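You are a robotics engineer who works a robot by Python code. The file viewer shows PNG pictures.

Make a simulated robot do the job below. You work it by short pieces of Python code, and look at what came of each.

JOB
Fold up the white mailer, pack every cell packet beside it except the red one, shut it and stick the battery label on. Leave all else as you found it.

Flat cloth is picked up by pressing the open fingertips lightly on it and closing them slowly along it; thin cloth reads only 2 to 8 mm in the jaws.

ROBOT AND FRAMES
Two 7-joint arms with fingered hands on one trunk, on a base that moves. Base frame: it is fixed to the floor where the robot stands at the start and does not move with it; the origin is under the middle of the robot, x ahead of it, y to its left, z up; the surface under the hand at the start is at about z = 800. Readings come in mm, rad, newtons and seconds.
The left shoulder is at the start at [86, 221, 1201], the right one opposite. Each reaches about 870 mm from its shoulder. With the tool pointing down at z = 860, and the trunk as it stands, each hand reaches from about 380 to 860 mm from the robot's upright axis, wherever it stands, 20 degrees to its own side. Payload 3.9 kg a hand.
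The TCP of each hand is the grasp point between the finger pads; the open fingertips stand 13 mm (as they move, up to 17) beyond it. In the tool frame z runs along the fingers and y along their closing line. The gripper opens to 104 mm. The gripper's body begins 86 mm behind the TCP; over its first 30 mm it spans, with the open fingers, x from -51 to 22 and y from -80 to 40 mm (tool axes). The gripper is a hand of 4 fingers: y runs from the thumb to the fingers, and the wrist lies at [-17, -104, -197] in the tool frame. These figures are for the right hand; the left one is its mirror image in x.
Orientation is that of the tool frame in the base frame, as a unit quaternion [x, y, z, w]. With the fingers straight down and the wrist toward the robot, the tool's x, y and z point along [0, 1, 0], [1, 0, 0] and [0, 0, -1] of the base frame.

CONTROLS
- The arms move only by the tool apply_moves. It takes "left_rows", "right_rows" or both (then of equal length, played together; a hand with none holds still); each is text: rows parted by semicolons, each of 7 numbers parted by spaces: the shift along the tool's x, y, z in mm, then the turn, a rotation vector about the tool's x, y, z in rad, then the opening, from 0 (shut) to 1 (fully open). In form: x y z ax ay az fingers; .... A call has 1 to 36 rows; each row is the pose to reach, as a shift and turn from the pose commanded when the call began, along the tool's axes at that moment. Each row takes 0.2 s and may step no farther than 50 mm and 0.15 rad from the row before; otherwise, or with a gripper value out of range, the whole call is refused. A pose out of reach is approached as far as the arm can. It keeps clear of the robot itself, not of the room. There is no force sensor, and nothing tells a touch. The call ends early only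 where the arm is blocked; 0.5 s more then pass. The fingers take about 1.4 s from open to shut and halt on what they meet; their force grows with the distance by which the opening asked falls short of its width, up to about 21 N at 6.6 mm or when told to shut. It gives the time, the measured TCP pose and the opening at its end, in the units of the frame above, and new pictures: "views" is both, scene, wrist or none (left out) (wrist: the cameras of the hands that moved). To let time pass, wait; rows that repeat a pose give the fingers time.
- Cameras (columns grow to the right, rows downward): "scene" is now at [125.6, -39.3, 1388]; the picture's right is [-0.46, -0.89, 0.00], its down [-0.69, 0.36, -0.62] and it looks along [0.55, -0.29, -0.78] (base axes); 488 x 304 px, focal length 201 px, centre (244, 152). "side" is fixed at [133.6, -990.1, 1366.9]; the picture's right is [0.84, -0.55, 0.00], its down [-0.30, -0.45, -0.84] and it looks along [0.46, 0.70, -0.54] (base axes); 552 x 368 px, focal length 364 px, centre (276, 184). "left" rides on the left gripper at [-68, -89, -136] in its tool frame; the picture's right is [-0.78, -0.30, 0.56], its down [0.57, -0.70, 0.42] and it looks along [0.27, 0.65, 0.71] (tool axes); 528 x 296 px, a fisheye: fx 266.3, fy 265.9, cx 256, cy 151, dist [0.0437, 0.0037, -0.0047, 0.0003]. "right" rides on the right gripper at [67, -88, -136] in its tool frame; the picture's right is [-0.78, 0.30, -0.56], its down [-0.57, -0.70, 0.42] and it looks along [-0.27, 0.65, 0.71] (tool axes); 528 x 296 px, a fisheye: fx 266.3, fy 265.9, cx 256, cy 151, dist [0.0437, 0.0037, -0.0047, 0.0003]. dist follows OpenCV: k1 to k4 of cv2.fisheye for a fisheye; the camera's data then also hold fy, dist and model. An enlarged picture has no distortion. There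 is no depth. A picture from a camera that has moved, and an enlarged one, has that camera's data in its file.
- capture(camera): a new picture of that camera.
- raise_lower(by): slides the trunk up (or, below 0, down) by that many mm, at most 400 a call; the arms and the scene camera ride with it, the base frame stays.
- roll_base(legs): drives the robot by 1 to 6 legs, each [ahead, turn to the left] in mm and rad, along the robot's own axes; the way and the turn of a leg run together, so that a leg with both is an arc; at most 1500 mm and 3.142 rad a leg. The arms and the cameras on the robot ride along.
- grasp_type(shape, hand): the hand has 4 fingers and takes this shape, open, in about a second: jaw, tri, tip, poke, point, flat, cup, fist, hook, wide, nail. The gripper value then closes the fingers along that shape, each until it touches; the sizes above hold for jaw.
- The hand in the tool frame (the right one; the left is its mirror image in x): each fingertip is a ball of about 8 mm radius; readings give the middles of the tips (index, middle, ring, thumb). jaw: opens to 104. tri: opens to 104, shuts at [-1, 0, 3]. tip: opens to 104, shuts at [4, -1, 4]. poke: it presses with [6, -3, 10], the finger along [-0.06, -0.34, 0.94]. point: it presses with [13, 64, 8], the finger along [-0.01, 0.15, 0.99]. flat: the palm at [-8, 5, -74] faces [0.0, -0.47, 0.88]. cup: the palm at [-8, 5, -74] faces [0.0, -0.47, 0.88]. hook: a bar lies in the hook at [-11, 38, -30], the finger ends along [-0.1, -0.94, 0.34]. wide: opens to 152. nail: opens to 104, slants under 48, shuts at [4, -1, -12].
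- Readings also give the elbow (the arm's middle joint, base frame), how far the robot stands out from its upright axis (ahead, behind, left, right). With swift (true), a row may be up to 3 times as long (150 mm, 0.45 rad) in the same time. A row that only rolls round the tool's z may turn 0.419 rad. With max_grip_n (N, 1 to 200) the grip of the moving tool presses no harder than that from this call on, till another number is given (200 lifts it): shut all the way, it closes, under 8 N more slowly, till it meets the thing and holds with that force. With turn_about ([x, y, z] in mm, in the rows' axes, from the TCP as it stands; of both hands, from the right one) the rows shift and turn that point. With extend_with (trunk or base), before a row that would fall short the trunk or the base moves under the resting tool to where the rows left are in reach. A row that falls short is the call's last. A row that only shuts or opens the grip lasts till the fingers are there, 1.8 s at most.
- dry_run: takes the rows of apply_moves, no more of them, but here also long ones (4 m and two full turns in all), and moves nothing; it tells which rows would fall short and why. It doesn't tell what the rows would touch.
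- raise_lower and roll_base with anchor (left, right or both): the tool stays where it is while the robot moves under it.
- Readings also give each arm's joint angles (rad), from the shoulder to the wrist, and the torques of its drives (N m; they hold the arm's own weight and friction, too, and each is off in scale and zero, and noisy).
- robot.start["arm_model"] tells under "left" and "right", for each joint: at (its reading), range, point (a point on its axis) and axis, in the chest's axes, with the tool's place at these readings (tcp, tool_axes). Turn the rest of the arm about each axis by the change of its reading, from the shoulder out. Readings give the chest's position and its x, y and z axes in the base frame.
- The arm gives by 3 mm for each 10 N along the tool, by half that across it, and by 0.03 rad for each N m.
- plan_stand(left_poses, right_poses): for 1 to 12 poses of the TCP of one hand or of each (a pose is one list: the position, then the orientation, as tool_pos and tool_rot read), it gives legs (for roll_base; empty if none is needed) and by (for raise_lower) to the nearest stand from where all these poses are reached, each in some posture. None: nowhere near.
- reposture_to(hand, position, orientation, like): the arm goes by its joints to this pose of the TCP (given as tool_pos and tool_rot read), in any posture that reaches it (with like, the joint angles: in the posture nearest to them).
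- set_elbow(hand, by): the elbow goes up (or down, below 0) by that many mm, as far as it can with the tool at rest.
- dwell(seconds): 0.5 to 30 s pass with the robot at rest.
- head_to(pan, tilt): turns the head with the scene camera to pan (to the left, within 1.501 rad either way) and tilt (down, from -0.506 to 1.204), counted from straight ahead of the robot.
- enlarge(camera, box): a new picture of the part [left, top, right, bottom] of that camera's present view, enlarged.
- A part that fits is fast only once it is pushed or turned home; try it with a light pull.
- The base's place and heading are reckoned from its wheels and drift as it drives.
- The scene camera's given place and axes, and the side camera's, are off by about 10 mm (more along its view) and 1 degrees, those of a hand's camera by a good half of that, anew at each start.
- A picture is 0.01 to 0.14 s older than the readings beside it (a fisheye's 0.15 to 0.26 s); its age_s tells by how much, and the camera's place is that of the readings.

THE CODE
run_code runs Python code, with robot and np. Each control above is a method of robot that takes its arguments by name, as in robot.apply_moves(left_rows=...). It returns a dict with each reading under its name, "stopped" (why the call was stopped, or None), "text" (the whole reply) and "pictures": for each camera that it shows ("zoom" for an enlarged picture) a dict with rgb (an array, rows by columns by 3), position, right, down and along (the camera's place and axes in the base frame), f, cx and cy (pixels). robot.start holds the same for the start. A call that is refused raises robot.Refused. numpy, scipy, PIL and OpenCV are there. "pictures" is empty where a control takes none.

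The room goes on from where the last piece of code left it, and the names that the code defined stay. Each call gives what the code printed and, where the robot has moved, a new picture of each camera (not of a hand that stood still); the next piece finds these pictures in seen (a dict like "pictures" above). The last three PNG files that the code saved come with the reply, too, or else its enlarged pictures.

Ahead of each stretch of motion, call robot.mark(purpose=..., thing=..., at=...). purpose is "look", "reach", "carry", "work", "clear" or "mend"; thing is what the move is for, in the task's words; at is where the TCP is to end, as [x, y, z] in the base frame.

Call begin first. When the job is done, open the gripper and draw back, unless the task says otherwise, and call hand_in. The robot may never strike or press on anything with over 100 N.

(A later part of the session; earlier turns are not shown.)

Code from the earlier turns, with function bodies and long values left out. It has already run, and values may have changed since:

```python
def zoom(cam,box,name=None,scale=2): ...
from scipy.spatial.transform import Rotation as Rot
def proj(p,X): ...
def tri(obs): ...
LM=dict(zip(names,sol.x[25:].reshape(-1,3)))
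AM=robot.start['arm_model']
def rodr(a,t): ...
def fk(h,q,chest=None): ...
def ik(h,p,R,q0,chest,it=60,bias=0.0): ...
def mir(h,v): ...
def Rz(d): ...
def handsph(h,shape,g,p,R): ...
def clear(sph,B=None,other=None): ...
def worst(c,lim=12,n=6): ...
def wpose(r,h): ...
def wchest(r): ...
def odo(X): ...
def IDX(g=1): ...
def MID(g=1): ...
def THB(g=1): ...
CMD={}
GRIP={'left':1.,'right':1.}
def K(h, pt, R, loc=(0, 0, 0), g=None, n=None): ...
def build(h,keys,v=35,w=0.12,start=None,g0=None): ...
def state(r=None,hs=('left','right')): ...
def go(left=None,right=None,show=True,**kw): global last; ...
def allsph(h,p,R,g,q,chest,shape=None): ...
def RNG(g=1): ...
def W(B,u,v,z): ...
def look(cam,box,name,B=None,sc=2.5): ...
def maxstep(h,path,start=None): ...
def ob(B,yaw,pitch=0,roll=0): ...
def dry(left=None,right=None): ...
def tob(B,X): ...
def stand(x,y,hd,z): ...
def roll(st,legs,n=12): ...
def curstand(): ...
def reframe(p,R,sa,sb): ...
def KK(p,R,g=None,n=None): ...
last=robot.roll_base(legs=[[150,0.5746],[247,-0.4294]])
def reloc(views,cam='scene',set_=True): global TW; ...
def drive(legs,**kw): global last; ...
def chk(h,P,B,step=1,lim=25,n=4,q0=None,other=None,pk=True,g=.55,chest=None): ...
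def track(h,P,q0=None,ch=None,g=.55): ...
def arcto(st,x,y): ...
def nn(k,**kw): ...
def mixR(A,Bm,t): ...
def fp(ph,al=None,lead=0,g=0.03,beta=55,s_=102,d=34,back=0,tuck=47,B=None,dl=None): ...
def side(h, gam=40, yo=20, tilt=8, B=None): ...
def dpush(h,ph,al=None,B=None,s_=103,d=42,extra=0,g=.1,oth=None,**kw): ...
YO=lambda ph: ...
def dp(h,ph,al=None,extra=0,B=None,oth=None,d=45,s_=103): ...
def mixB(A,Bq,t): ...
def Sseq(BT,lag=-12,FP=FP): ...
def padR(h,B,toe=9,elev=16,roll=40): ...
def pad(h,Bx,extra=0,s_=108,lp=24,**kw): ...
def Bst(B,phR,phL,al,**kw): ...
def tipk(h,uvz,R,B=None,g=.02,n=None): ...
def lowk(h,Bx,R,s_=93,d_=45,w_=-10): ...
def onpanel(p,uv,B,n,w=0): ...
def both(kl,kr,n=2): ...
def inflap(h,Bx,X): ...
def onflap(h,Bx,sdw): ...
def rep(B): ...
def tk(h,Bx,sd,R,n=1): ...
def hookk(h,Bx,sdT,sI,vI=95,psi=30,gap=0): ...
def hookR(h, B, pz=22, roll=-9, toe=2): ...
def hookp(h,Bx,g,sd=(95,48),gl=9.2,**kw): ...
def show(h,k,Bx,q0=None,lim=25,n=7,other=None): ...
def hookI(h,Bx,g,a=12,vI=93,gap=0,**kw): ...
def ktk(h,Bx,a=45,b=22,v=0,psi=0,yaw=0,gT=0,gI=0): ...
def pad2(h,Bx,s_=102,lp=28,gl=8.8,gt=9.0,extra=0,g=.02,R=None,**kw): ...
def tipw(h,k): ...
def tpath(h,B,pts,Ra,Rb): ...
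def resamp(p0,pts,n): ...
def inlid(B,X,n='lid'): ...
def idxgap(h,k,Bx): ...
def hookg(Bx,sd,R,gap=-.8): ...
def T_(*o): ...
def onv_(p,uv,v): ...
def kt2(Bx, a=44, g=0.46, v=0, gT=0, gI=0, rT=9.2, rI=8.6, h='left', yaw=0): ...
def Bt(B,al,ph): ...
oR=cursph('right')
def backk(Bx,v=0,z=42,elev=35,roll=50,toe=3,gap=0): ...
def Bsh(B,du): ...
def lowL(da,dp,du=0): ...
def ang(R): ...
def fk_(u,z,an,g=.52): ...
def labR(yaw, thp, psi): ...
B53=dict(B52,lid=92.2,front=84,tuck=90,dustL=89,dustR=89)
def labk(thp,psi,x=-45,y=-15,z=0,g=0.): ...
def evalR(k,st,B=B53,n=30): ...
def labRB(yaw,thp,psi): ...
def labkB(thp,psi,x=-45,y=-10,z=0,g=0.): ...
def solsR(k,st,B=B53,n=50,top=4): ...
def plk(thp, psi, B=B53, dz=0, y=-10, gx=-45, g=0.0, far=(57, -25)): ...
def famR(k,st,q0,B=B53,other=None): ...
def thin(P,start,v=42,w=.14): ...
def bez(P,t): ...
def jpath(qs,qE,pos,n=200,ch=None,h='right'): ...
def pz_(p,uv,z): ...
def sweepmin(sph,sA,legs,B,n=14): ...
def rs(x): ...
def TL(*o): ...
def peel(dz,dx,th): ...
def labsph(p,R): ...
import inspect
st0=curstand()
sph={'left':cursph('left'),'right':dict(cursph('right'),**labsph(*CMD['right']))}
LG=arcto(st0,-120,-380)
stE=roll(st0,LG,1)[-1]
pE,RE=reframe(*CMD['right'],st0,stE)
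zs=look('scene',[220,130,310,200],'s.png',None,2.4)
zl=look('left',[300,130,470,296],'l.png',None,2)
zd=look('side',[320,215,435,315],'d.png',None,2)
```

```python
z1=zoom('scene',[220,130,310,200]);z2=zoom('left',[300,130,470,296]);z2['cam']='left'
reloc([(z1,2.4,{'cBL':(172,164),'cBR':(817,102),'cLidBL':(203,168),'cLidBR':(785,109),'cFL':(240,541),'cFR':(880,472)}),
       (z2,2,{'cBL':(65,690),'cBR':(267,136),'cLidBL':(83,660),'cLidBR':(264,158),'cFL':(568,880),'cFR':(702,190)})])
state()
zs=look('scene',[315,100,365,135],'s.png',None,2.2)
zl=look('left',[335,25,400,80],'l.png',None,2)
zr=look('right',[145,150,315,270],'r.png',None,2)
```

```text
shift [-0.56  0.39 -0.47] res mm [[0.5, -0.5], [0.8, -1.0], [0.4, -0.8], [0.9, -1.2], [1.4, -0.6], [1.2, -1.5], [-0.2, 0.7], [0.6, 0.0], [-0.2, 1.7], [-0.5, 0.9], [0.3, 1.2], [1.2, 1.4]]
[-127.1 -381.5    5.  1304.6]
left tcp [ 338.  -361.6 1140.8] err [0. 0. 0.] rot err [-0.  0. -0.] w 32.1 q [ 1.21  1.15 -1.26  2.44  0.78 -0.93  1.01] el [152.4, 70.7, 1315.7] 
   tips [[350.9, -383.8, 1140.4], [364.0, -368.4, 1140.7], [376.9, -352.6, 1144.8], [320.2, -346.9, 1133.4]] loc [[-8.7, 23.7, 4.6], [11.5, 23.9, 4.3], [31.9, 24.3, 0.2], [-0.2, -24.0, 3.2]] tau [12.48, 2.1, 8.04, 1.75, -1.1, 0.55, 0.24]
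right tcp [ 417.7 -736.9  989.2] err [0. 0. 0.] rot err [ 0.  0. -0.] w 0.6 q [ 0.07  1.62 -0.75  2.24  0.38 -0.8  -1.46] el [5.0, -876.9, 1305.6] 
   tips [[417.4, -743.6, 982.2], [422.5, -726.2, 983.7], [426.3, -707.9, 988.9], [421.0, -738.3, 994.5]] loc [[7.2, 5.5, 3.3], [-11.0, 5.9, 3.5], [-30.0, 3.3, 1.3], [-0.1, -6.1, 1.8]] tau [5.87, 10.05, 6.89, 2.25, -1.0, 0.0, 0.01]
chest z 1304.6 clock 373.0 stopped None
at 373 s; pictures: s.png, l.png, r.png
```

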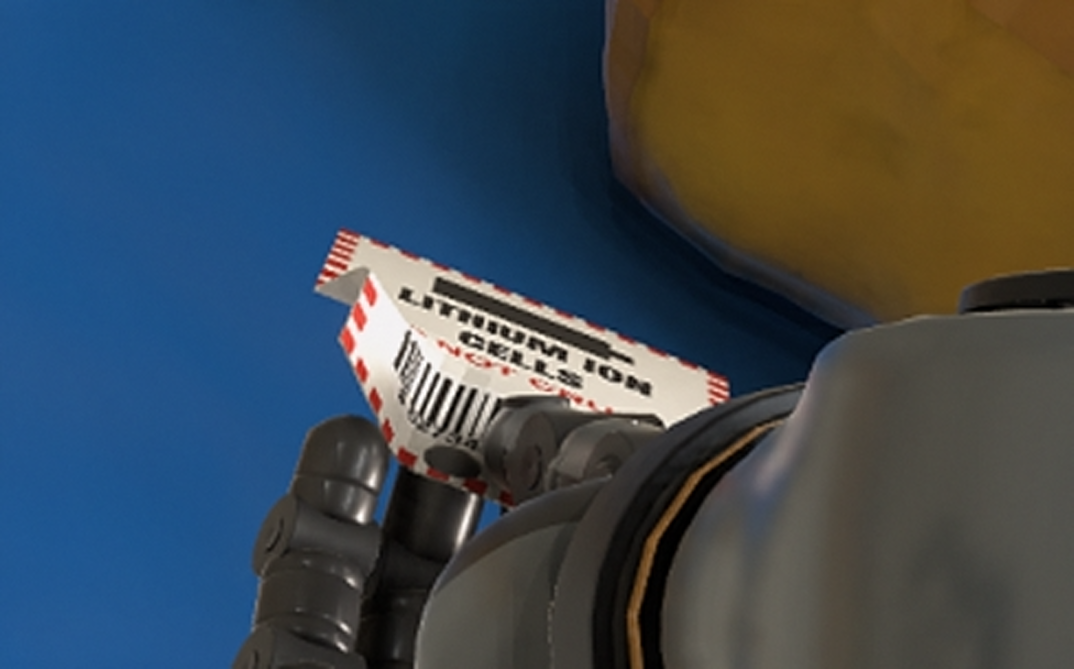

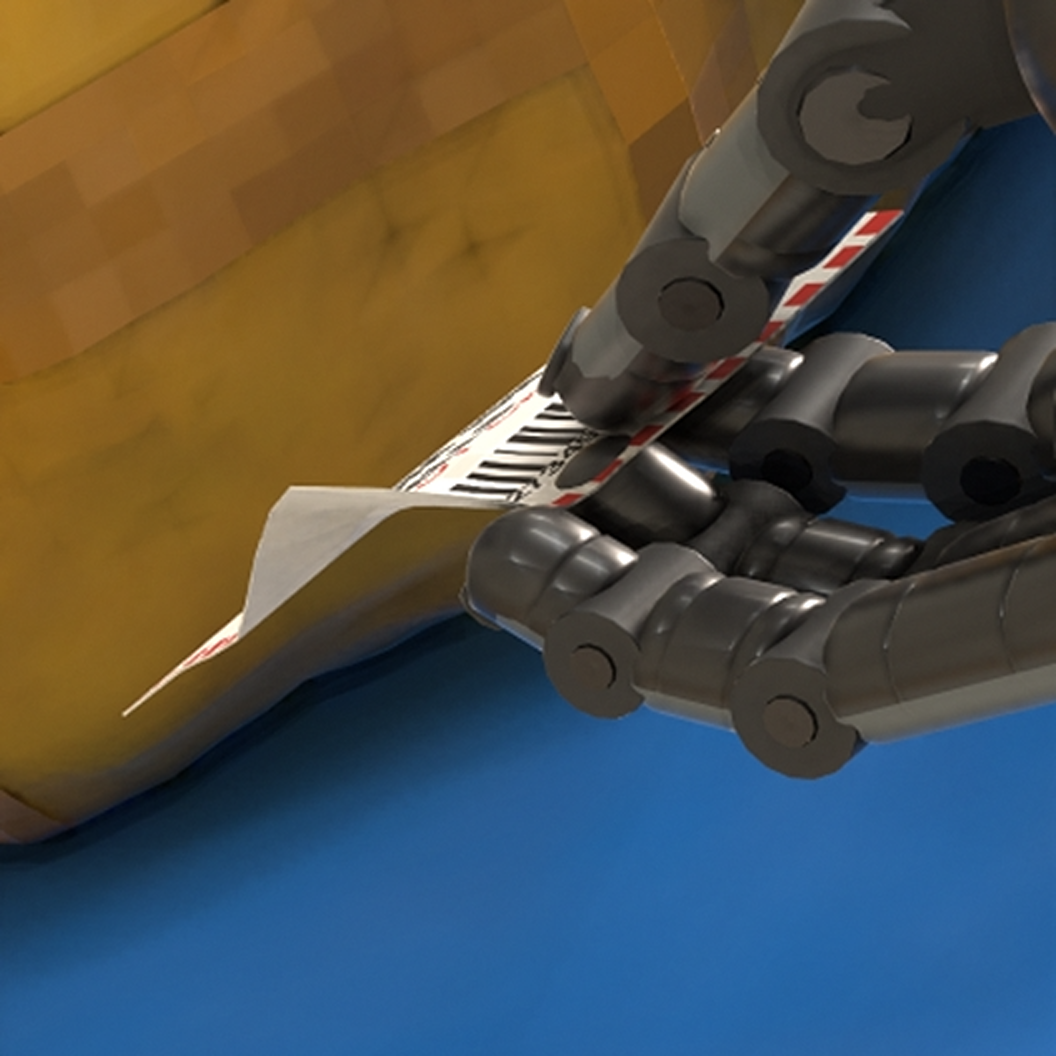

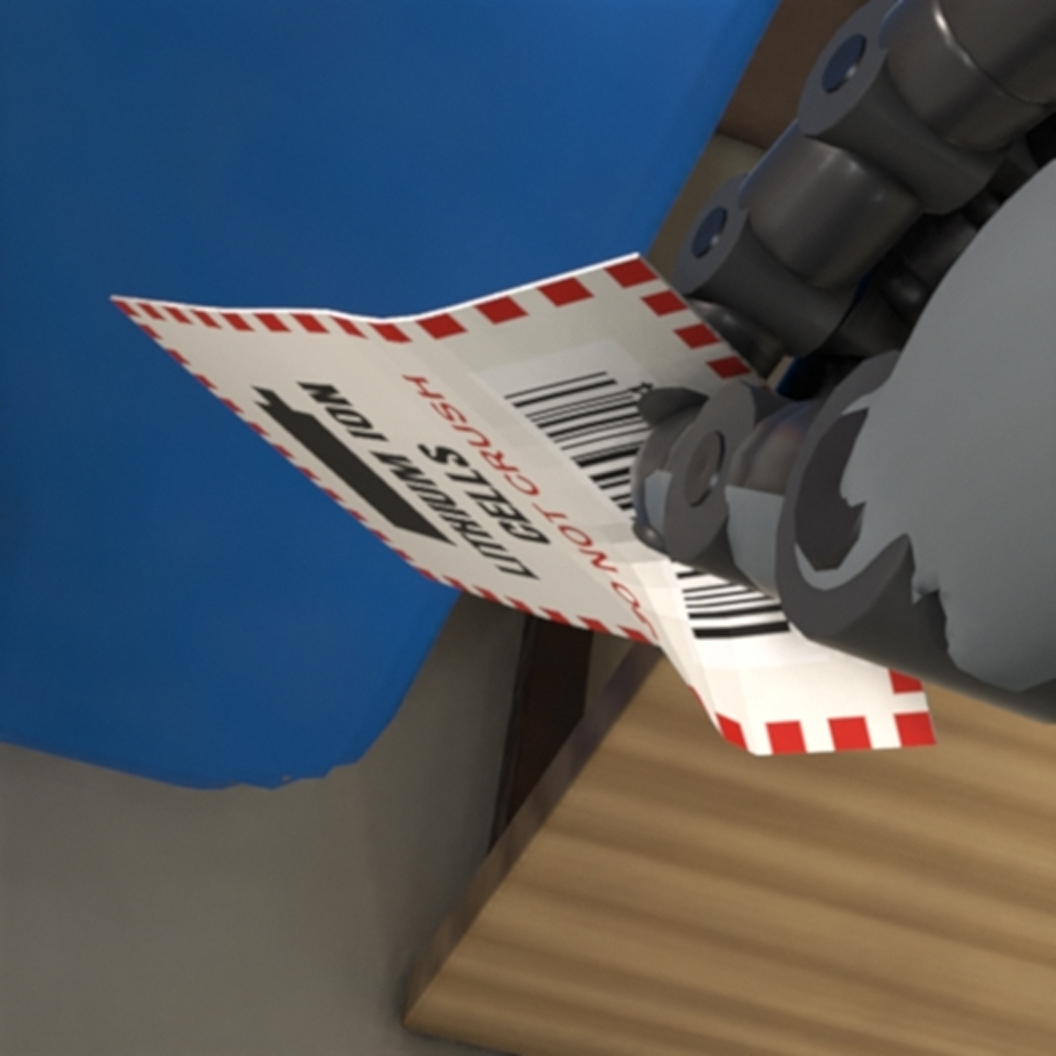

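```python
zd=look('side',[320,215,435,315],'d.png',None,2)
def T3(**o):
    pics={'d':zd,'s':zs,'l':zl,'r':zr}
    return tri([(pics[k],v[0]/pics[k]['sc'],v[1]/pics[k]['sc']) for k,v in o.items()])
LC={}
LC['FL']=T3(d=(722,330),s=(342,229),l=(123,716),r=(425,574))
LC['FR']=T3(d=(827,624),s=(728,378),r=(111,297))
LC['NR']=T3(d=(320,433),r=(638,254),l=(903,211))
LC['NL']=T3(d=(302,119),r=(935,743),s=(338,337),l=(412,505))
LC['kL']=T3(d=(422,140),r=(757,755),s=(367,267),l=(289,487))
LC['kL2']=T3(d=(492,216),s=(315,290),l=(240,638))
LC['kR']=T3(d=(488,467),r=(382,319))
pR_,RR_=wpose(last,'right')
hd=curstand()[2]
for k,(X,e) in LC.items(): print(k,X.round(1),e,'rel',(X-pR_).round(1),'tool',(RR_.T@(X-pR_)).round(1))
d=lambda a,b: np.linalg.norm(LC[a][0]-LC[b][0]).round(1)
print(d('FL','FR'),d('FR','NR'),d('FL','NL'),d('NL','NR'))
v=LC['FL'][0]-LC['FR'][0];print('far edge dir',v.round(1),np.degrees(np.arctan2(v[1],v[0]))-90)
v=LC['FR'][0]-LC['kR'][0];print('right edge dir',v.round(1),np.degrees(np.arctan2(v[1],v[0])),np.degrees(np.arcsin(v[2]/np.linalg.norm(v))))
v=LC['kR'][0]-LC['NR'][0];print('right edge near dir',v.round(1),np.degrees(np.arctan2(v[1],v[0])),np.degrees(np.arcsin(v[2]/np.linalg.norm(v))))
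v=LC['FL'][0]-LC['kL2'][0];print('left edge dir',v.round(1),np.degrees(np.arctan2(v[1],v[0])),np.degrees(np.arcsin(v[2]/np.linalg.norm(v))))
print(RR_.round(3))
```

```text
FL [ 521.8 -755.4  944.6] [1.5, 0.8, 1.6, 2.4] rel [104.1 -18.5 -44.6] tool [ -6.1  12.7 113.8]
FR [ 480.  -818.1  941.6] [1.5, 0.7, 1.9] rel [ 62.3 -81.2 -47.6] tool [65.6 15.  90.6]
NR [ 393.8 -760.2  994.9] [1.3, 2.5, 1.3] rel [-23.9 -23.3   5.7] tool [ 28.3  -3.5 -18.4]
NL [ 436.4 -705.2 1008.8] [2.3, 1.4, 1.4, 2.1] rel [18.6 31.7 19.6] tool [-37.5 -17.7   4.2]
kL [ 457.5 -719.  1003.9] [1.6, 2.5, 1.3, 2.1] rel [39.8 17.9 14.7] tool [-29.6 -20.9  28.5]
kL2 [ 477.3 -725.   978.2] [0.8, 1.7, 1.2] rel [ 59.5  11.9 -11. ] tool [-26.5  -2.5  55.7]
kR [ 419.4 -779.8  987.3] [1.2, 1.2] rel [  1.6 -42.9  -1.9] tool [40.8 -6.2 12.1]
75.4 116.7 118.0 71.0
far edge dir [41.8 62.7  3. ] -33.68044437965052
right edge dir [ 60.7 -38.3 -45.7] -32.241465217993266 -32.484881701217354
right edge near dir [ 25.6 -19.6  -7.6] -37.44758613781927 -13.231584036745117
left edge dir [ 44.5 -30.4 -33.5] -34.29003079738049 -31.86847384598838
[[-0.27 -0.25  0.93]
 [-0.96  0.18 -0.23]
 [-0.11 -0.95 -0.29]]
at 373 s; pictures: d.png
```

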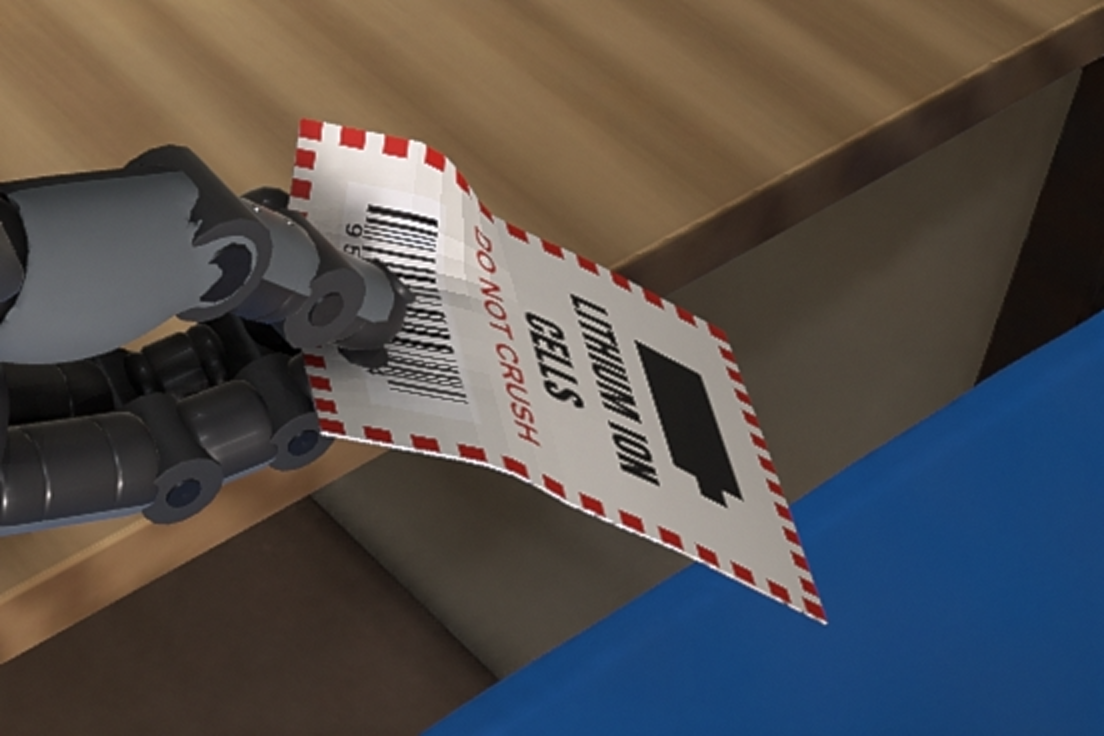

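```python
zc=look('scene',[45,130,185,200],'s.png',None,2.4)
zc2=look('side',[140,125,200,190],'d.png',None,2)
zc3=look('scene',[110,155,180,195],'s2.png',None,2.4)
```

```text
at 373 s; pictures: s.png, d.png, s2.png
```

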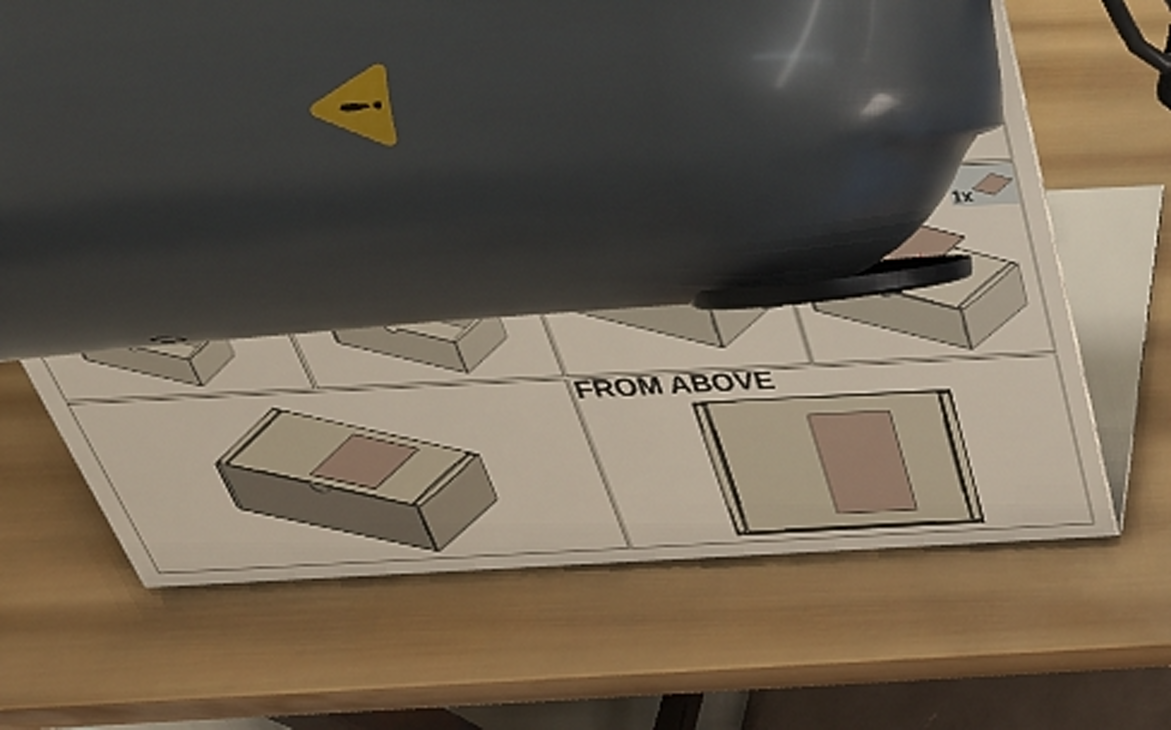

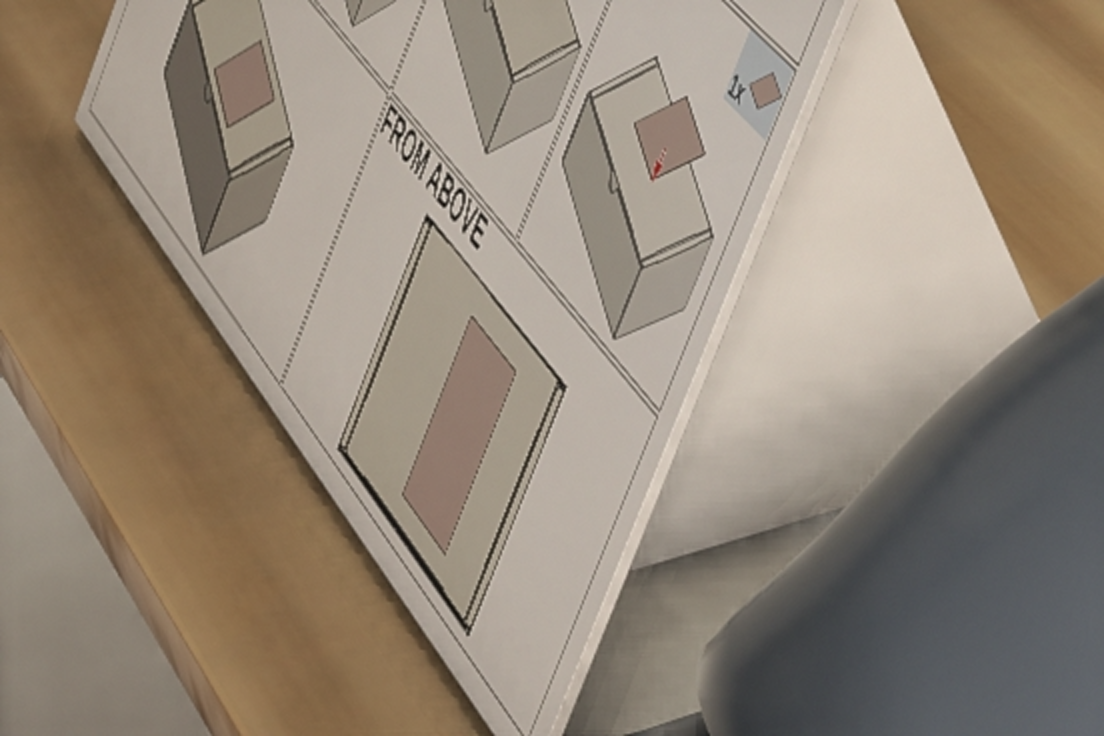

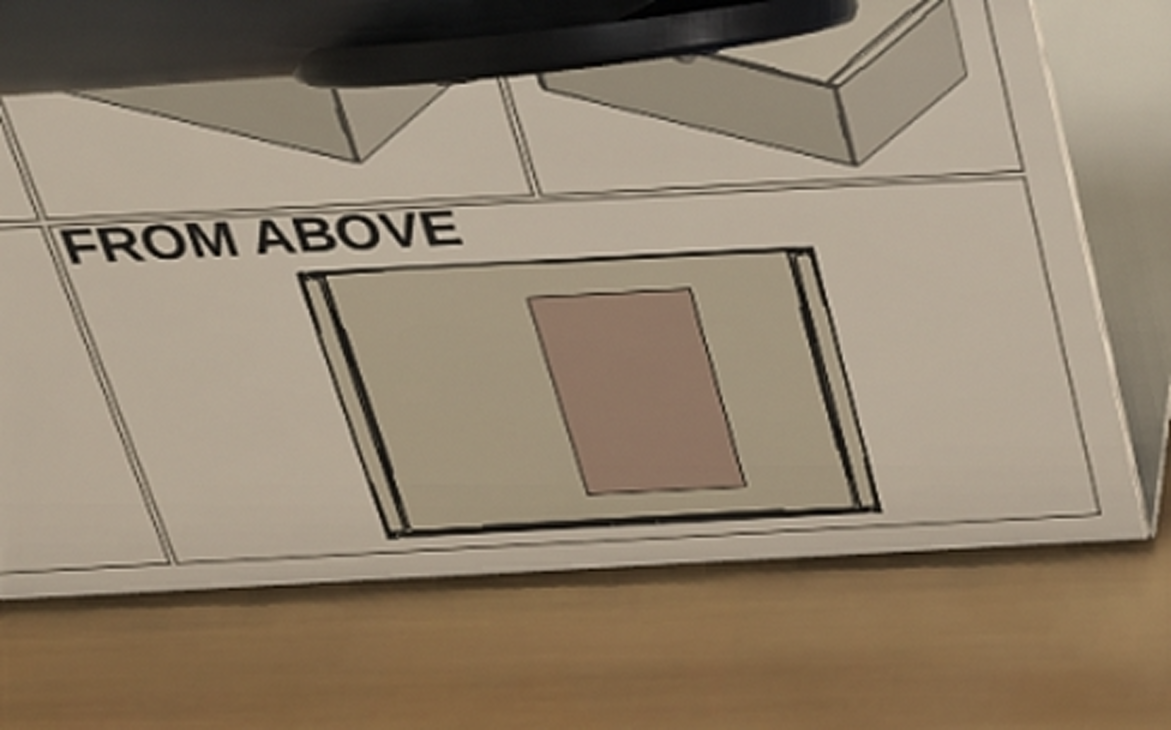

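```python
import cv2
Hc=cv2.getPerspectiveTransform(np.float32([(298,273),(814,248),(881,511),(388,539)]),np.float32([(75,119.5),(75,-119.5),(-76,-119.5),(-76,119.5)]))
print(cv2.perspectiveTransform(np.float32([[(527,298),(691,288),(747,486),(588,495)]]),Hc).round(1))
# lid corners now
zs0=look('scene',[220,130,310,200],'x.png',None,2.4);zl0=look('left',[300,130,470,296],'x.png',None,2)
for k,a,b in [('cLidBL',(203,168),(83,660)),('cLidBR',(785,109),(264,158)),('cFL',(240,541),(568,880)),('cFR',(880,472),(702,190)),('speck1',(367,329),(333,595)),('speck2',(692,216),(336,259)),('speck3',(834,401),(598,207)),('speck4',(262,493),(503,816)),('speck5',(517,157),(207,379)),('speck6',(688,420),(571,339))]:
    X,e=tri([(zs0,a[0]/2.4,a[1]/2.4),(zl0,b[0]/2,b[1]/2)]);print(k,tob(B53,X).round(1),e)
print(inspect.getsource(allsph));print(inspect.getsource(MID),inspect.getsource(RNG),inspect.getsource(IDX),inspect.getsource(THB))
```

```text
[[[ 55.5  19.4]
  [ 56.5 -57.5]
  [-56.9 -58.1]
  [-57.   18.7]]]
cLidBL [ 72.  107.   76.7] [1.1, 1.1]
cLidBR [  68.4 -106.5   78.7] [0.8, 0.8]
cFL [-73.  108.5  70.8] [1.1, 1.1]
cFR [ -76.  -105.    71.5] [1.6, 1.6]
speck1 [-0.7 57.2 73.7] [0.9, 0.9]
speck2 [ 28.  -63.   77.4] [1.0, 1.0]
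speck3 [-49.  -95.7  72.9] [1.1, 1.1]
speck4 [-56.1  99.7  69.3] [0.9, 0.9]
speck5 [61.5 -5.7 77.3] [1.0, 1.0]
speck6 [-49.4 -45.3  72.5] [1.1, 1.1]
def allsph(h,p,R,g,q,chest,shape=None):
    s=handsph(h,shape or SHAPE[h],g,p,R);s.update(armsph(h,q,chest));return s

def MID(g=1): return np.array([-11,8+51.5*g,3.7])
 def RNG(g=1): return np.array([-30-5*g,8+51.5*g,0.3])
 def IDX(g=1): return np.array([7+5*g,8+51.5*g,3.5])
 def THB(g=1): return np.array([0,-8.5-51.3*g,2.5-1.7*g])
at 373 s; pictures: x.png
```

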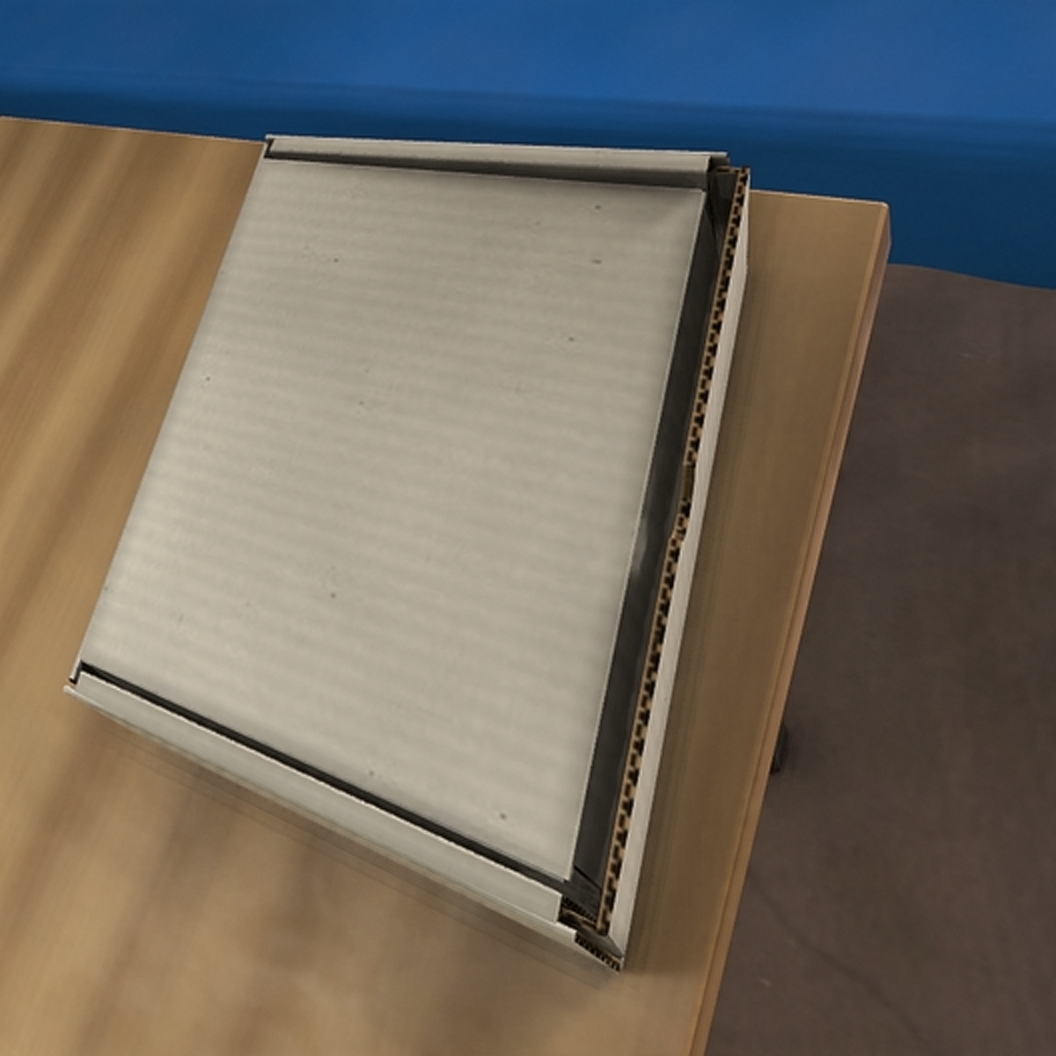

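```python
BL=dict(B53);c_=W(B53,-1.5,.5,0);BL['x'],BL['y'],BL['yaw']=c_[0],c_[1],2.8
lidz=lambda u:73.3+.03*u
pR0,RR0=wpose(last,'right')
LT_={k:RR0.T@(X-pR0) for k,(X,e) in LC.items()}      # label points in the tool frame
Emid=(LT_['FL']+LT_['FR'])/2
ax=Rz(-33.6)@np.array([1.,0,0])
Rlev=Rz(BL['yaw']+33.6)@rodr(ax,np.radians(-2))@RR0
print('far edge',(Rlev@(LT_['FL']-LT_['FR'])).round(1))
def rplace(dz=0,dp=0,du=0,dv=0):
    R=rodr(Rz(BL['yaw'])@[0,1.,0],np.radians(dp))@Rlev
    return W(BL,56.5+du,-19.3+dv,lidz(56)+dz)-R@Emid,R
for dp in (0,5,10):
    p,R=rplace(0,dp);hs=handsph('right','jaw',0,p,R)
    low={k:np.round((tob(BL,X[np.argmin(X[:,2]-r)])-[0,0,r[np.argmin(X[:,2]-r)]]),0).tolist() for k,(X,r) in hs.items() if k in('index','mid','ring')}
    print(dp,tob(BL,p).round(1),low)
def lpress(u,v,dz,yaw,pitch,g=0,tilt=4):
    R=ob(BL,yaw,pitch)@Rot.from_rotvec([0,np.radians(tilt),0]).as_matrix()
    return K('left',W(BL,u,v,lidz(u)+8+dz),R,MID(g),g=g)
p,R=rplace(-10);PR=build('right',[KK(p,R,0)]);oth=track('right',PR,g=0)[-1]
for yaw in (-10,-25,-40):
  for pitch in (0,-10,-20):
    k=lpress(46,-19,0,yaw,pitch)
    P=build('left',[k]);print(yaw,pitch,end=' ');chk('left',P,BL,step=100,pk=False,lim=60,n=6,other={a:b for a,b in oth.items()},g=0) if 0 else None
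    q=np.array(last['left_joint angles'])
    for p_,R_,g_ in P: q,e=ik('left',p_,R_,q,wchest(last),it=25,bias=.05)
    s_=allsph('left',k['p'],k['R'],0,q,wchest(last));c=clear(s_,None,oth)
    print(q.round(2),round(e,1),worst(c,80,3),[tob(BL,k['p']+k['R']@mir('left',f_(0))).round(1).tolist() for f_ in (IDX,MID,RNG,THB)])
print(AM['left']['lo'],AM['left']['hi'])
```

```text
far edge [-3.6 75.3  0.4]
0 [-40.4 -22.2 121.2] {'index': [-77.0, -42.0, 94.0], 'mid': [-83.0, -23.0, 95.0], 'ring': [-91.0, -3.0, 93.0]}
5 [-36.  -22.2 129.4] {'index': [-74.0, -42.0, 106.0], 'mid': [-80.0, -23.0, 107.0], 'ring': [-88.0, -3.0, 106.0]}
10 [-30.9 -22.2 137.3] {'index': [-45.0, -33.0, 116.0], 'mid': [-50.0, -15.0, 118.0], 'ring': [-84.0, -3.0, 118.0]}
-10 0 [ 1.03  0.12 -1.52  1.35  0.36 -1.24  1.48] 0.0 fore/o_palm:-23 fore/o_wrist:-22 wrist/o_wrist:-10 [[42.9, -36.7, 81.6], [46.0, -19.0, 82.7], [49.3, -0.6, 87.4], [27.8, -27.0, 83.1]]
-10 -10 [ 1.14  0.1  -1.51  1.27  0.66 -1.22  1.37] 0.0 fore/o_wrist:-2 fore/o_palm:1 wrist/o_wrist:18 [[42.7, -36.7, 81.6], [46.0, -19.0, 82.7], [50.1, -0.7, 87.3], [28.2, -27.1, 86.0]]
-10 -20 [ 1.23  0.03 -1.51  1.11  0.95 -1.21  1.22] 0.0 fore/o_wrist:31 fore/o_palm:35 thumb/o_thumb:41 [[42.5, -36.6, 81.7], [46.0, -19.0, 82.7], [50.8, -0.8, 87.1], [29.0, -27.2, 88.7]]
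-25 0 [ 1.01  0.21 -1.51  1.43  0.37 -1.07  1.25] 0.0 fore/o_palm:2 fore/o_wrist:4 palm/o_palm:11 [[38.4, -35.3, 81.6], [46.0, -19.0, 82.7], [53.9, -2.0, 87.4], [26.4, -22.0, 83.1]]
-25 -10 [ 1.13  0.16 -1.52  1.33  0.68 -1.1   1.13] 0.0 fore/o_wrist:11 fore/o_palm:14 wrist/o_wrist:30 [[38.2, -35.2, 81.6], [46.0, -19.0, 82.7], [54.7, -2.4, 87.3], [26.7, -22.2, 86.0]]
-25 -20 [ 1.23  0.07 -1.52  1.16  0.98 -1.14  0.97] 0.0 fore/o_wrist:35 fore/o_palm:38 thumb/o_thumb:39 [[38.1, -35.1, 81.7], [46.0, -19.0, 82.7], [55.4, -2.7, 87.1], [27.4, -22.5, 88.7]]
-40 0 [ 1.02  0.29 -1.51  1.47  0.45 -0.9   0.99] 0.0 palm/o_palm:9 palm/o_wrist:21 thumb/o_thumb:25 [[34.4, -32.8, 81.6], [46.0, -19.0, 82.7], [58.0, -4.7, 87.4], [26.3, -16.9, 83.1]]
-40 -10 [ 1.14  0.22 -1.52  1.37  0.75 -0.98  0.86] 0.0 fore/o_wrist:28 palm/o_palm:28 fore/o_palm:29 [[34.3, -32.6, 81.6], [46.0, -19.0, 82.7], [58.7, -5.2, 87.3], [26.5, -17.1, 86.0]]
-40 -20 [ 1.24  0.1  -1.52  1.19  1.03 -1.06  0.71] 0.0 thumb/o_thumb:39 fore/o_wrist:41 thumb/o_index:43 [[34.2, -32.5, 81.7], [46.0, -19.0, 82.7], [59.3, -5.7, 87.1], [27.1, -17.6, 88.7]]
[-1.15 -0.4  -2.57  0.03 -2.86 -2.01 -3.  ] [2.97 2.57 2.57 2.51 2.86 2.01 3.  ]
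at 373 s; pictures: none, as the robot has not moved
```

```python
def lpress(u,v,dz,yaw=-25,pitch=-20,g=0,tilt=-4.5):
    R=ob(BL,yaw,pitch)@Rot.from_rotvec([0,np.radians(tilt),0]).as_matrix()
    return K('left',W(BL,u,v,lidz(u)+8+dz),R,MID(g),g=g)
k=lpress(46,-19,0);print([ (tob(BL,k['p']+k['R']@mir('left',f_(0)))).round(1).tolist() for f_ in (IDX,MID,RNG,THB)])
def labpts(p,R):
    A={k:p+R@v for k,v in LT_.items()}
    X=[A[k] for k in A]+[(A['FL']+A['FR'])/2,(A['FR']+A['kR'])/2,(A['FL']+A['kL2'])/2,(A['kR']+A['kL2']+A['FL']+A['FR'])/4]
    return {'label':(np.array(X),np.full(len(X),1.))}
pH,RH=rplace(10);p0,R0_=CMD['right']
N=10;ss=lambda t:t*t*(3-2*t)*.6+.4*t
PR=[(bez([p0,p0*.3+pH*.7+[0,0,38],pH+[0,0,22],pH],ss(i/N)),mixR(R0_,RH,min(1,ss(i/N)*1.12)),0.) for i in range(1,N+1)]
kL_=lpress(52,5,48);l0,RL0=CMD['left']
PL=[(bez([l0,l0*.3+kL_['p']*.7+[10,20,70],kL_['p']],ss(i/N)),mixR(RL0,kL_['R'],ss(i/N)),GRIP['left']*(1-i/N)) for i in range(1,N+1)]
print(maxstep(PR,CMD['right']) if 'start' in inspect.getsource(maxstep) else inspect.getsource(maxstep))
oR=track('right',PR,g=0)
for o,(p_,R_,g_) in zip(oR,PR): o.update(labpts(p_,R_))
print([worst(clear(labpts(p_,R_),BL),60,1) for p_,R_,g_ in PR])
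chk('right',PR,BL,pk=False,lim=60,n=3,g=0);chk('left',PL,BL,pk=False,lim=70,n=3,other=oR,g=0.05)
```

```text
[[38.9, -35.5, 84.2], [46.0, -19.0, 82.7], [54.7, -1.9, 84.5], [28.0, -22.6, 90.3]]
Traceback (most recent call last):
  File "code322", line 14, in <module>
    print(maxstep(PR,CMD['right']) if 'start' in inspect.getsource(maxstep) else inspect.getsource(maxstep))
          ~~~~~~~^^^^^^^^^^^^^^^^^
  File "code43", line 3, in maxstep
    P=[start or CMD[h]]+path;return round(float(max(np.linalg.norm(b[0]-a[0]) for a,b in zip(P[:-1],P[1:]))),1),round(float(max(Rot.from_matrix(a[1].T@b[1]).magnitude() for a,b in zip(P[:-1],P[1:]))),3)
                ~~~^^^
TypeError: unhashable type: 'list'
at 373 s; pictures: none, as the robot has not moved
```

```python
print(maxstep('right',PR),maxstep('left',PL))
oR=track('right',PR,g=0)
for o,(p_,R_,g_) in zip(oR,PR): o.update(labpts(p_,R_))
print([worst(clear(labpts(p_,R_),BL),60,1) for p_,R_,g_ in PR])
chk('right',PR,BL,pk=False,lim=60,n=3,g=0);chk('left',PL,BL,pk=False,lim=70,n=3,other=oR,g=0.05)
print(dry(left=PL,right=PR))
```

```text
(44.3, 0.092) (32.2, 0.079)
['', '', '', 'label/back:58', 'label/lid:47', 'label/lid:37', 'label/lid:28', 'label/lid:20', 'label/lid:14', 'label/lid:10']
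0 [  23. -235.  188.] [ 0.1  1.6 -0.8  2.3  0.3 -0.9 -1.5]  
1 [  12. -196.  186.] [ 0.1  1.5 -0.8  2.3  0.3 -0.9 -1.5]  
2 [  -1. -154.  182.] [ 0.1  1.5 -0.9  2.4  0.2 -1.  -1.5]  
3 [ -13. -114.  176.] [ 0.1  1.4 -0.9  2.4  0.1 -1.  -1.6]  
4 [-23. -79. 167.] [ 0.2  1.3 -1.   2.4  0.1 -1.1 -1.7]  
5 [-31. -53. 158.] [ 0.2  1.3 -1.1  2.4  0.1 -1.  -1.7]  ring/front:58 index/front:59
6 [-36. -36. 149.] [ 0.2  1.2 -1.1  2.4  0.  -1.  -1.8]  ring/front:48 index/front:50 mid/front:51
7 [-39. -27. 141.] [ 0.2  1.2 -1.2  2.4  0.  -0.9 -1.8]  ring/front:41 index/front:42 mid/front:43
8 [-40. -23. 135.] [ 0.3  1.2 -1.2  2.4  0.  -0.9 -1.8]  ring/front:35 index/front:36 mid/front:37
9 [-40. -22. 131.] [ 0.3  1.2 -1.2  2.3  0.  -0.9 -1.8]  ring/front:31 index/front:32 mid/front:33
0 [-23. 109. 332.] [ 1.2  1.1 -1.3  2.4  0.8 -1.   1. ]  
1 [-13.  98. 319.] [ 1.2  1.  -1.3  2.3  0.8 -1.   1. ]  
2 [ -2.  85. 301.] [ 1.2  0.9 -1.3  2.2  0.9 -1.   1. ]  
3 [  9.  70. 279.] [ 1.3  0.8 -1.3  2.1  0.9 -1.1  1. ]  
4 [ 19.  55. 254.] [ 1.3  0.7 -1.4  2.   0.9 -1.1  1.1]  
5 [ 27.  40. 227.] [ 1.3  0.6 -1.4  1.9  1.  -1.1  1.1]  index/o_label:68
6 [ 34.  26. 200.] [ 1.3  0.5 -1.4  1.7  1.  -1.1  1. ]  thumb/o_label:49 index/o_label:51 mid/o_label:63
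7 [ 38.  14. 174.] [ 1.3  0.4 -1.4  1.6  1.  -1.1  1. ]  thumb/o_label:38 index/o_label:47 mid/o_label:49
8 [ 41.   4. 153.] [ 1.3  0.3 -1.4  1.5  1.1 -1.1  1. ]  thumb/o_label:34 index/o_label:35 mid/o_label:37
9 [ 42.  -2. 138.] [ 1.3  0.3 -1.4  1.4  1.1 -1.1  1. ]  index/o_label:25 thumb/o_label:30 mid/o_label:31
dry: every row is in reach
True
at 373 s; pictures: scene, side
```

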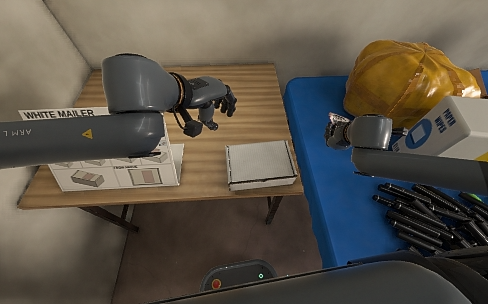

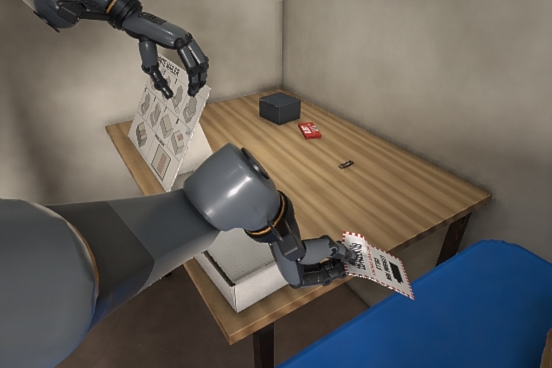

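```python
robot.mark(purpose='carry',thing='battery label',at=odo(PR[-1][0]))
go(left=PL,right=PR)
zs=look('scene',[225,125,305,195],'s.png',None,2.4)
zd=look('side',[205,205,325,315],'d.png',None,2)
zr=look('right',[120,130,336,296],'r.png',None,2)
```

```text
left tcp [ 417.4 -476.2  938.5] err [1.9 0.1 0.6] rot err [ 0.2 -0.1 -0.2] w 0.2 q [ 1.28  0.28 -1.47  1.39  1.11 -1.1   1.01] el [239.8, -145.7, 1232.9] 
   tips [[419.0, -484.0, 933.5], [424.5, -467.3, 932.3], [432.3, -449.5, 934.3], [410.0, -473.7, 938.3]] loc [[-6.4, 5.9, 3.7], [11.2, 5.1, 3.9], [30.4, 4.9, 0.4], [-0.3, -7.3, 2.9]] tau [16.73, 1.08, 7.95, 2.7, -0.98, 0.46, 0.23]
right tcp [ 334.4 -499.8  931.8] err [0.3 0.5 0.6] rot err [ 0.1 -0.  -0.1] w 1.5 q [ 0.2   1.22 -1.14  2.34  0.03 -0.92 -1.86] el [27.4, -845.3, 1189.7] 
   tips [[338.1, -505.6, 925.0], [331.9, -488.5, 925.9], [324.2, -471.4, 930.5], [337.8, -498.9, 937.1]] loc [[7.2, 5.5, 3.3], [-11.0, 5.9, 3.5], [-30.0, 3.3, 1.3], [-0.1, -6.1, 1.8]] tau [5.29, 6.54, 5.43, 6.97, -1.05, 0.31, 0.01]
chest z 1305.0 clock 375.5 stopped None
at 376 s; pictures: scene, right, left, side, s.png, d.png, r.png
```

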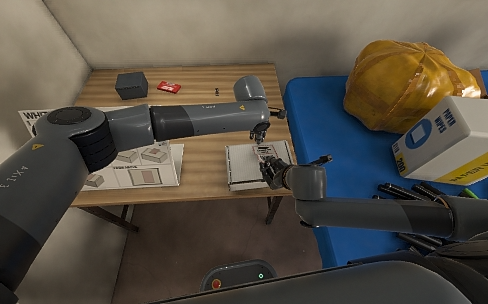

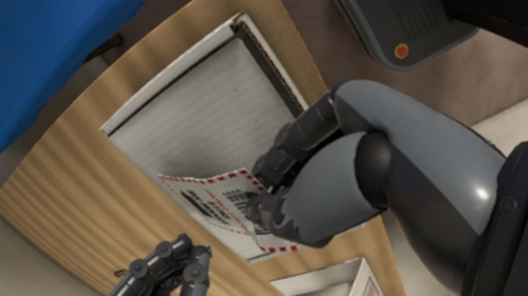

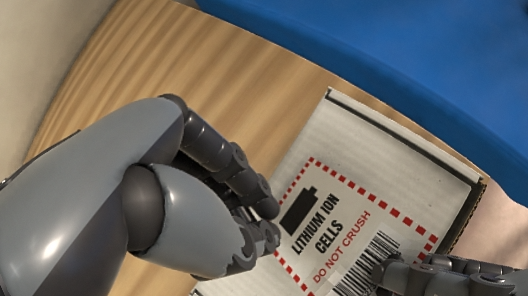

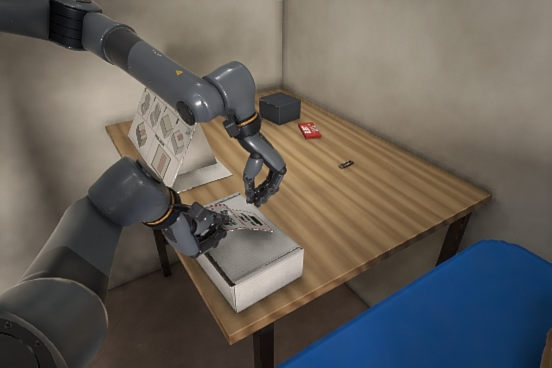

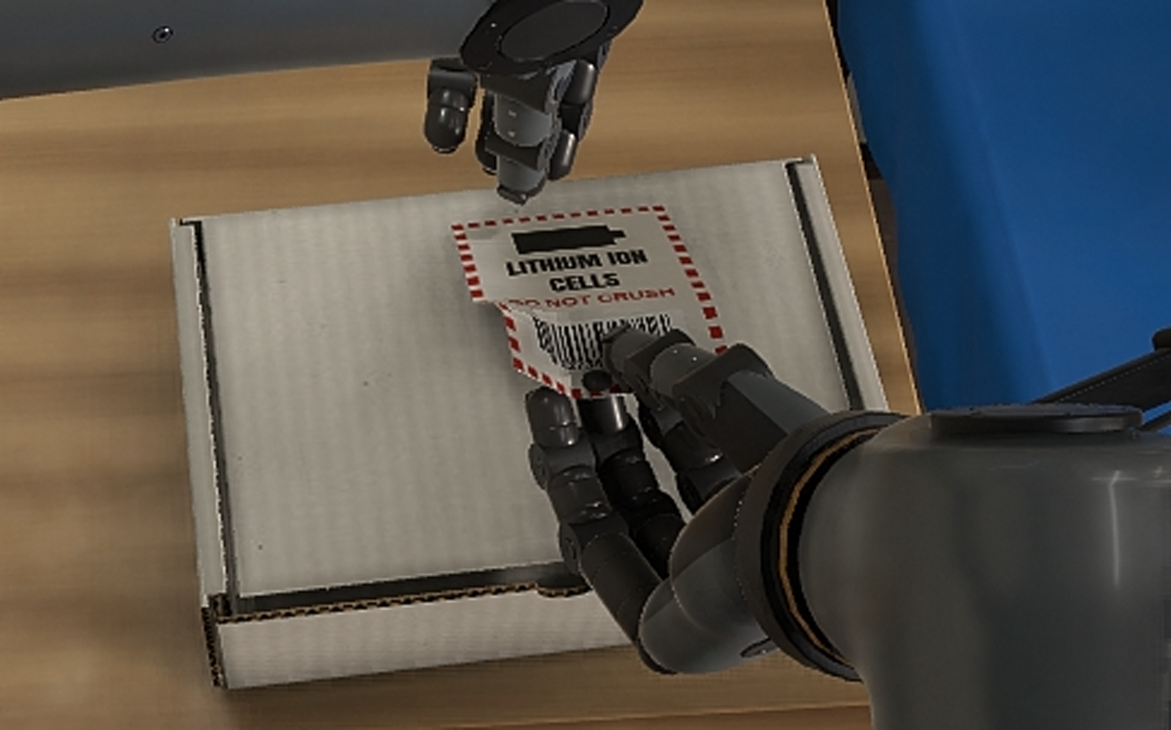

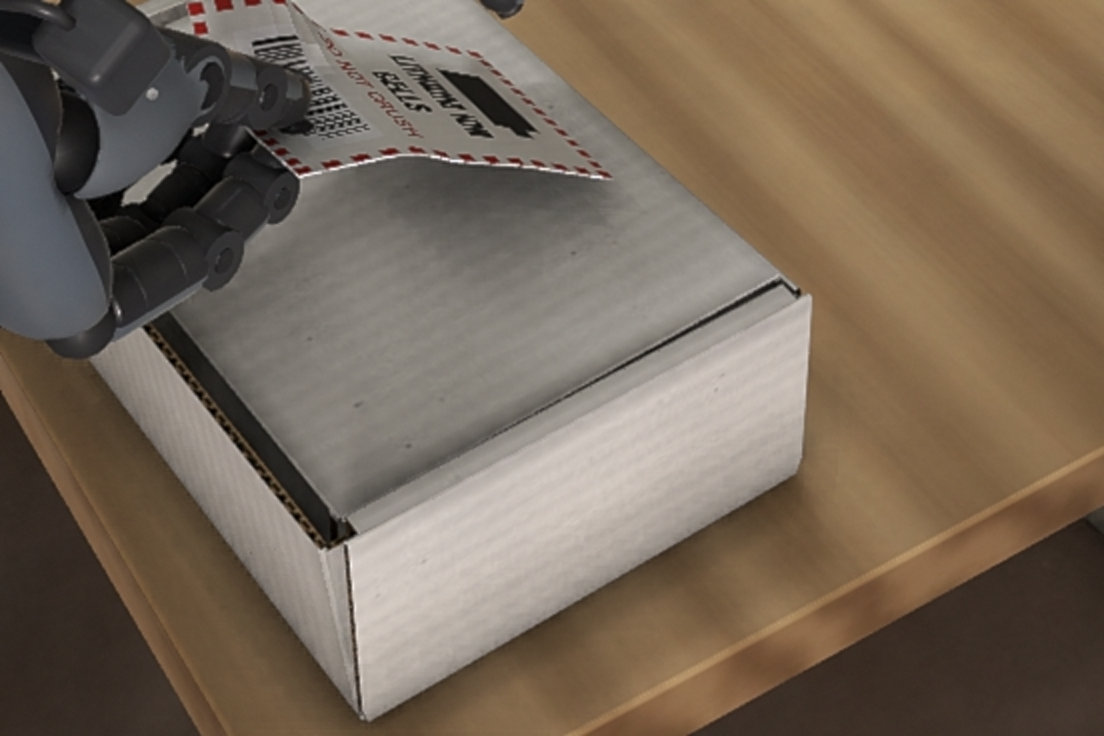

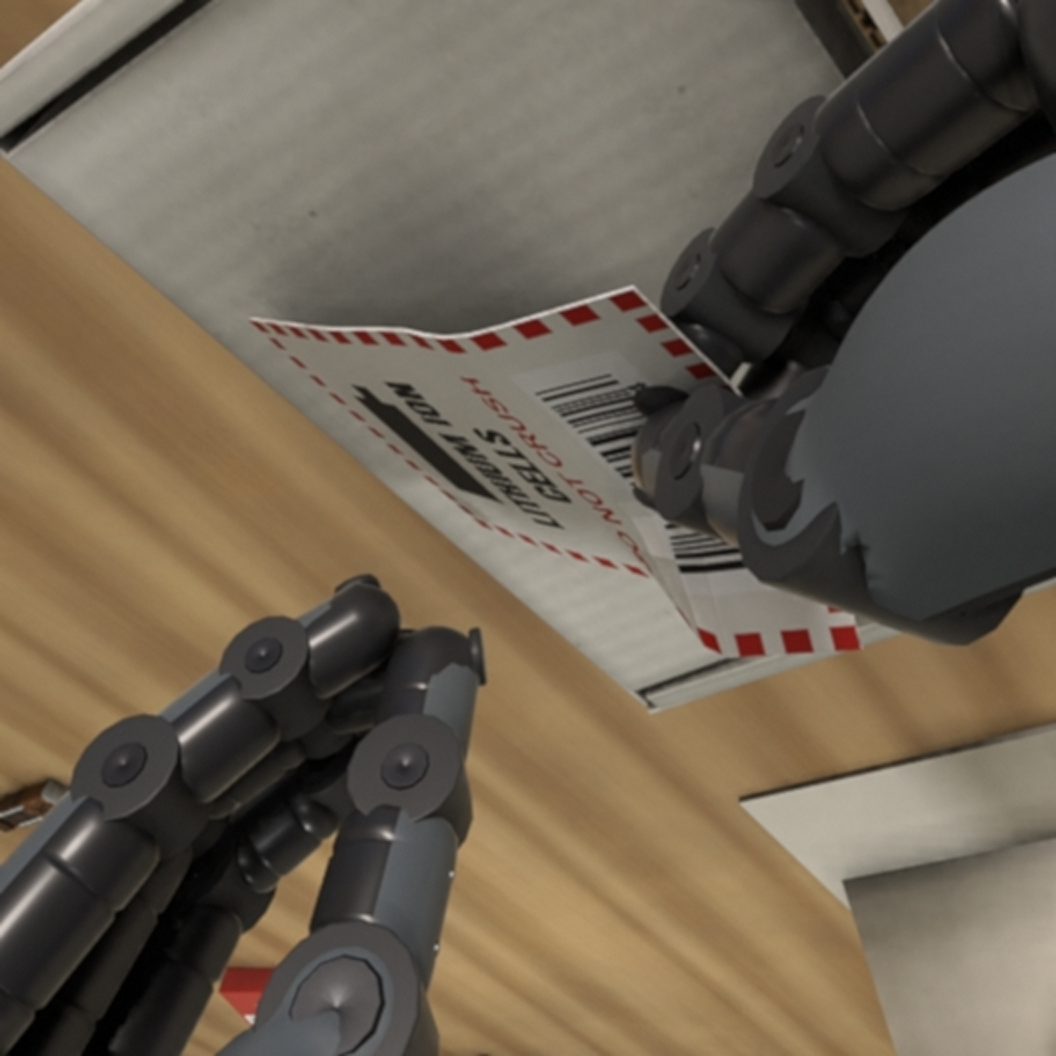

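```python
zl=look('left',[230,80,500,296],'l.png',None,2)
print('FL',[ (tob(BL,X).round(1),e) for X,e in [T3(s=(452,226),d=(478,50),r=(488,530))]])
print('FR',[ (tob(BL,X).round(1),e) for X,e in [T3(s=(664,206),d=(612,179),r=(250,318))]])
print('NR',[ (tob(BL,X).round(1),e) for X,e in [T3(d=(298,175),r=(635,287))]])
print('lidBR',[ (tob(BL,X).round(1),e) for X,e in [T3(s=(785,163),d=(779,277),r=(8,156))]])
print('speck2',[ (tob(BL,X).round(1),e) for X,e in [T3(d=(574,253),r=(313,213))]])
print('speck6',[ (tob(BL,X).round(1),e) for X,e in [T3(d=(310,338),r=(682,90))]])
for nm,X in [('tFL',W(BL,56.5,19,lidz(56))),('tFR',W(BL,56.5,-57.5,lidz(56)))]: print(nm,(proj(zl,X)[0]*2).round(),(proj(zs,X)[0]*2.4).round())
```

```text
FL [(array([54.3, 20.7, 82.3]), [0.8, 2.3, 2.8])]
FR [(array([ 52.9, -56.2,  82.8]), [0.9, 1.6, 2.3])]
NR [(array([-48.6, -52.1, 133.1]), [2.3, 2.3])]
lidBR [(array([  75.6, -108. ,   70. ]), [0.8, 1.5, 1.9])]
speck2 [(array([ 34.4, -62.3,  67. ]), [2.1, 2.1])]
speck6 [(array([-48.1, -47.7,  69.8]), [2.2, 2.2])]
tFL [ 83. 582.] [453. 233.]
tFR [217. 381.] [661. 212.]
at 376 s; pictures: l.png
```

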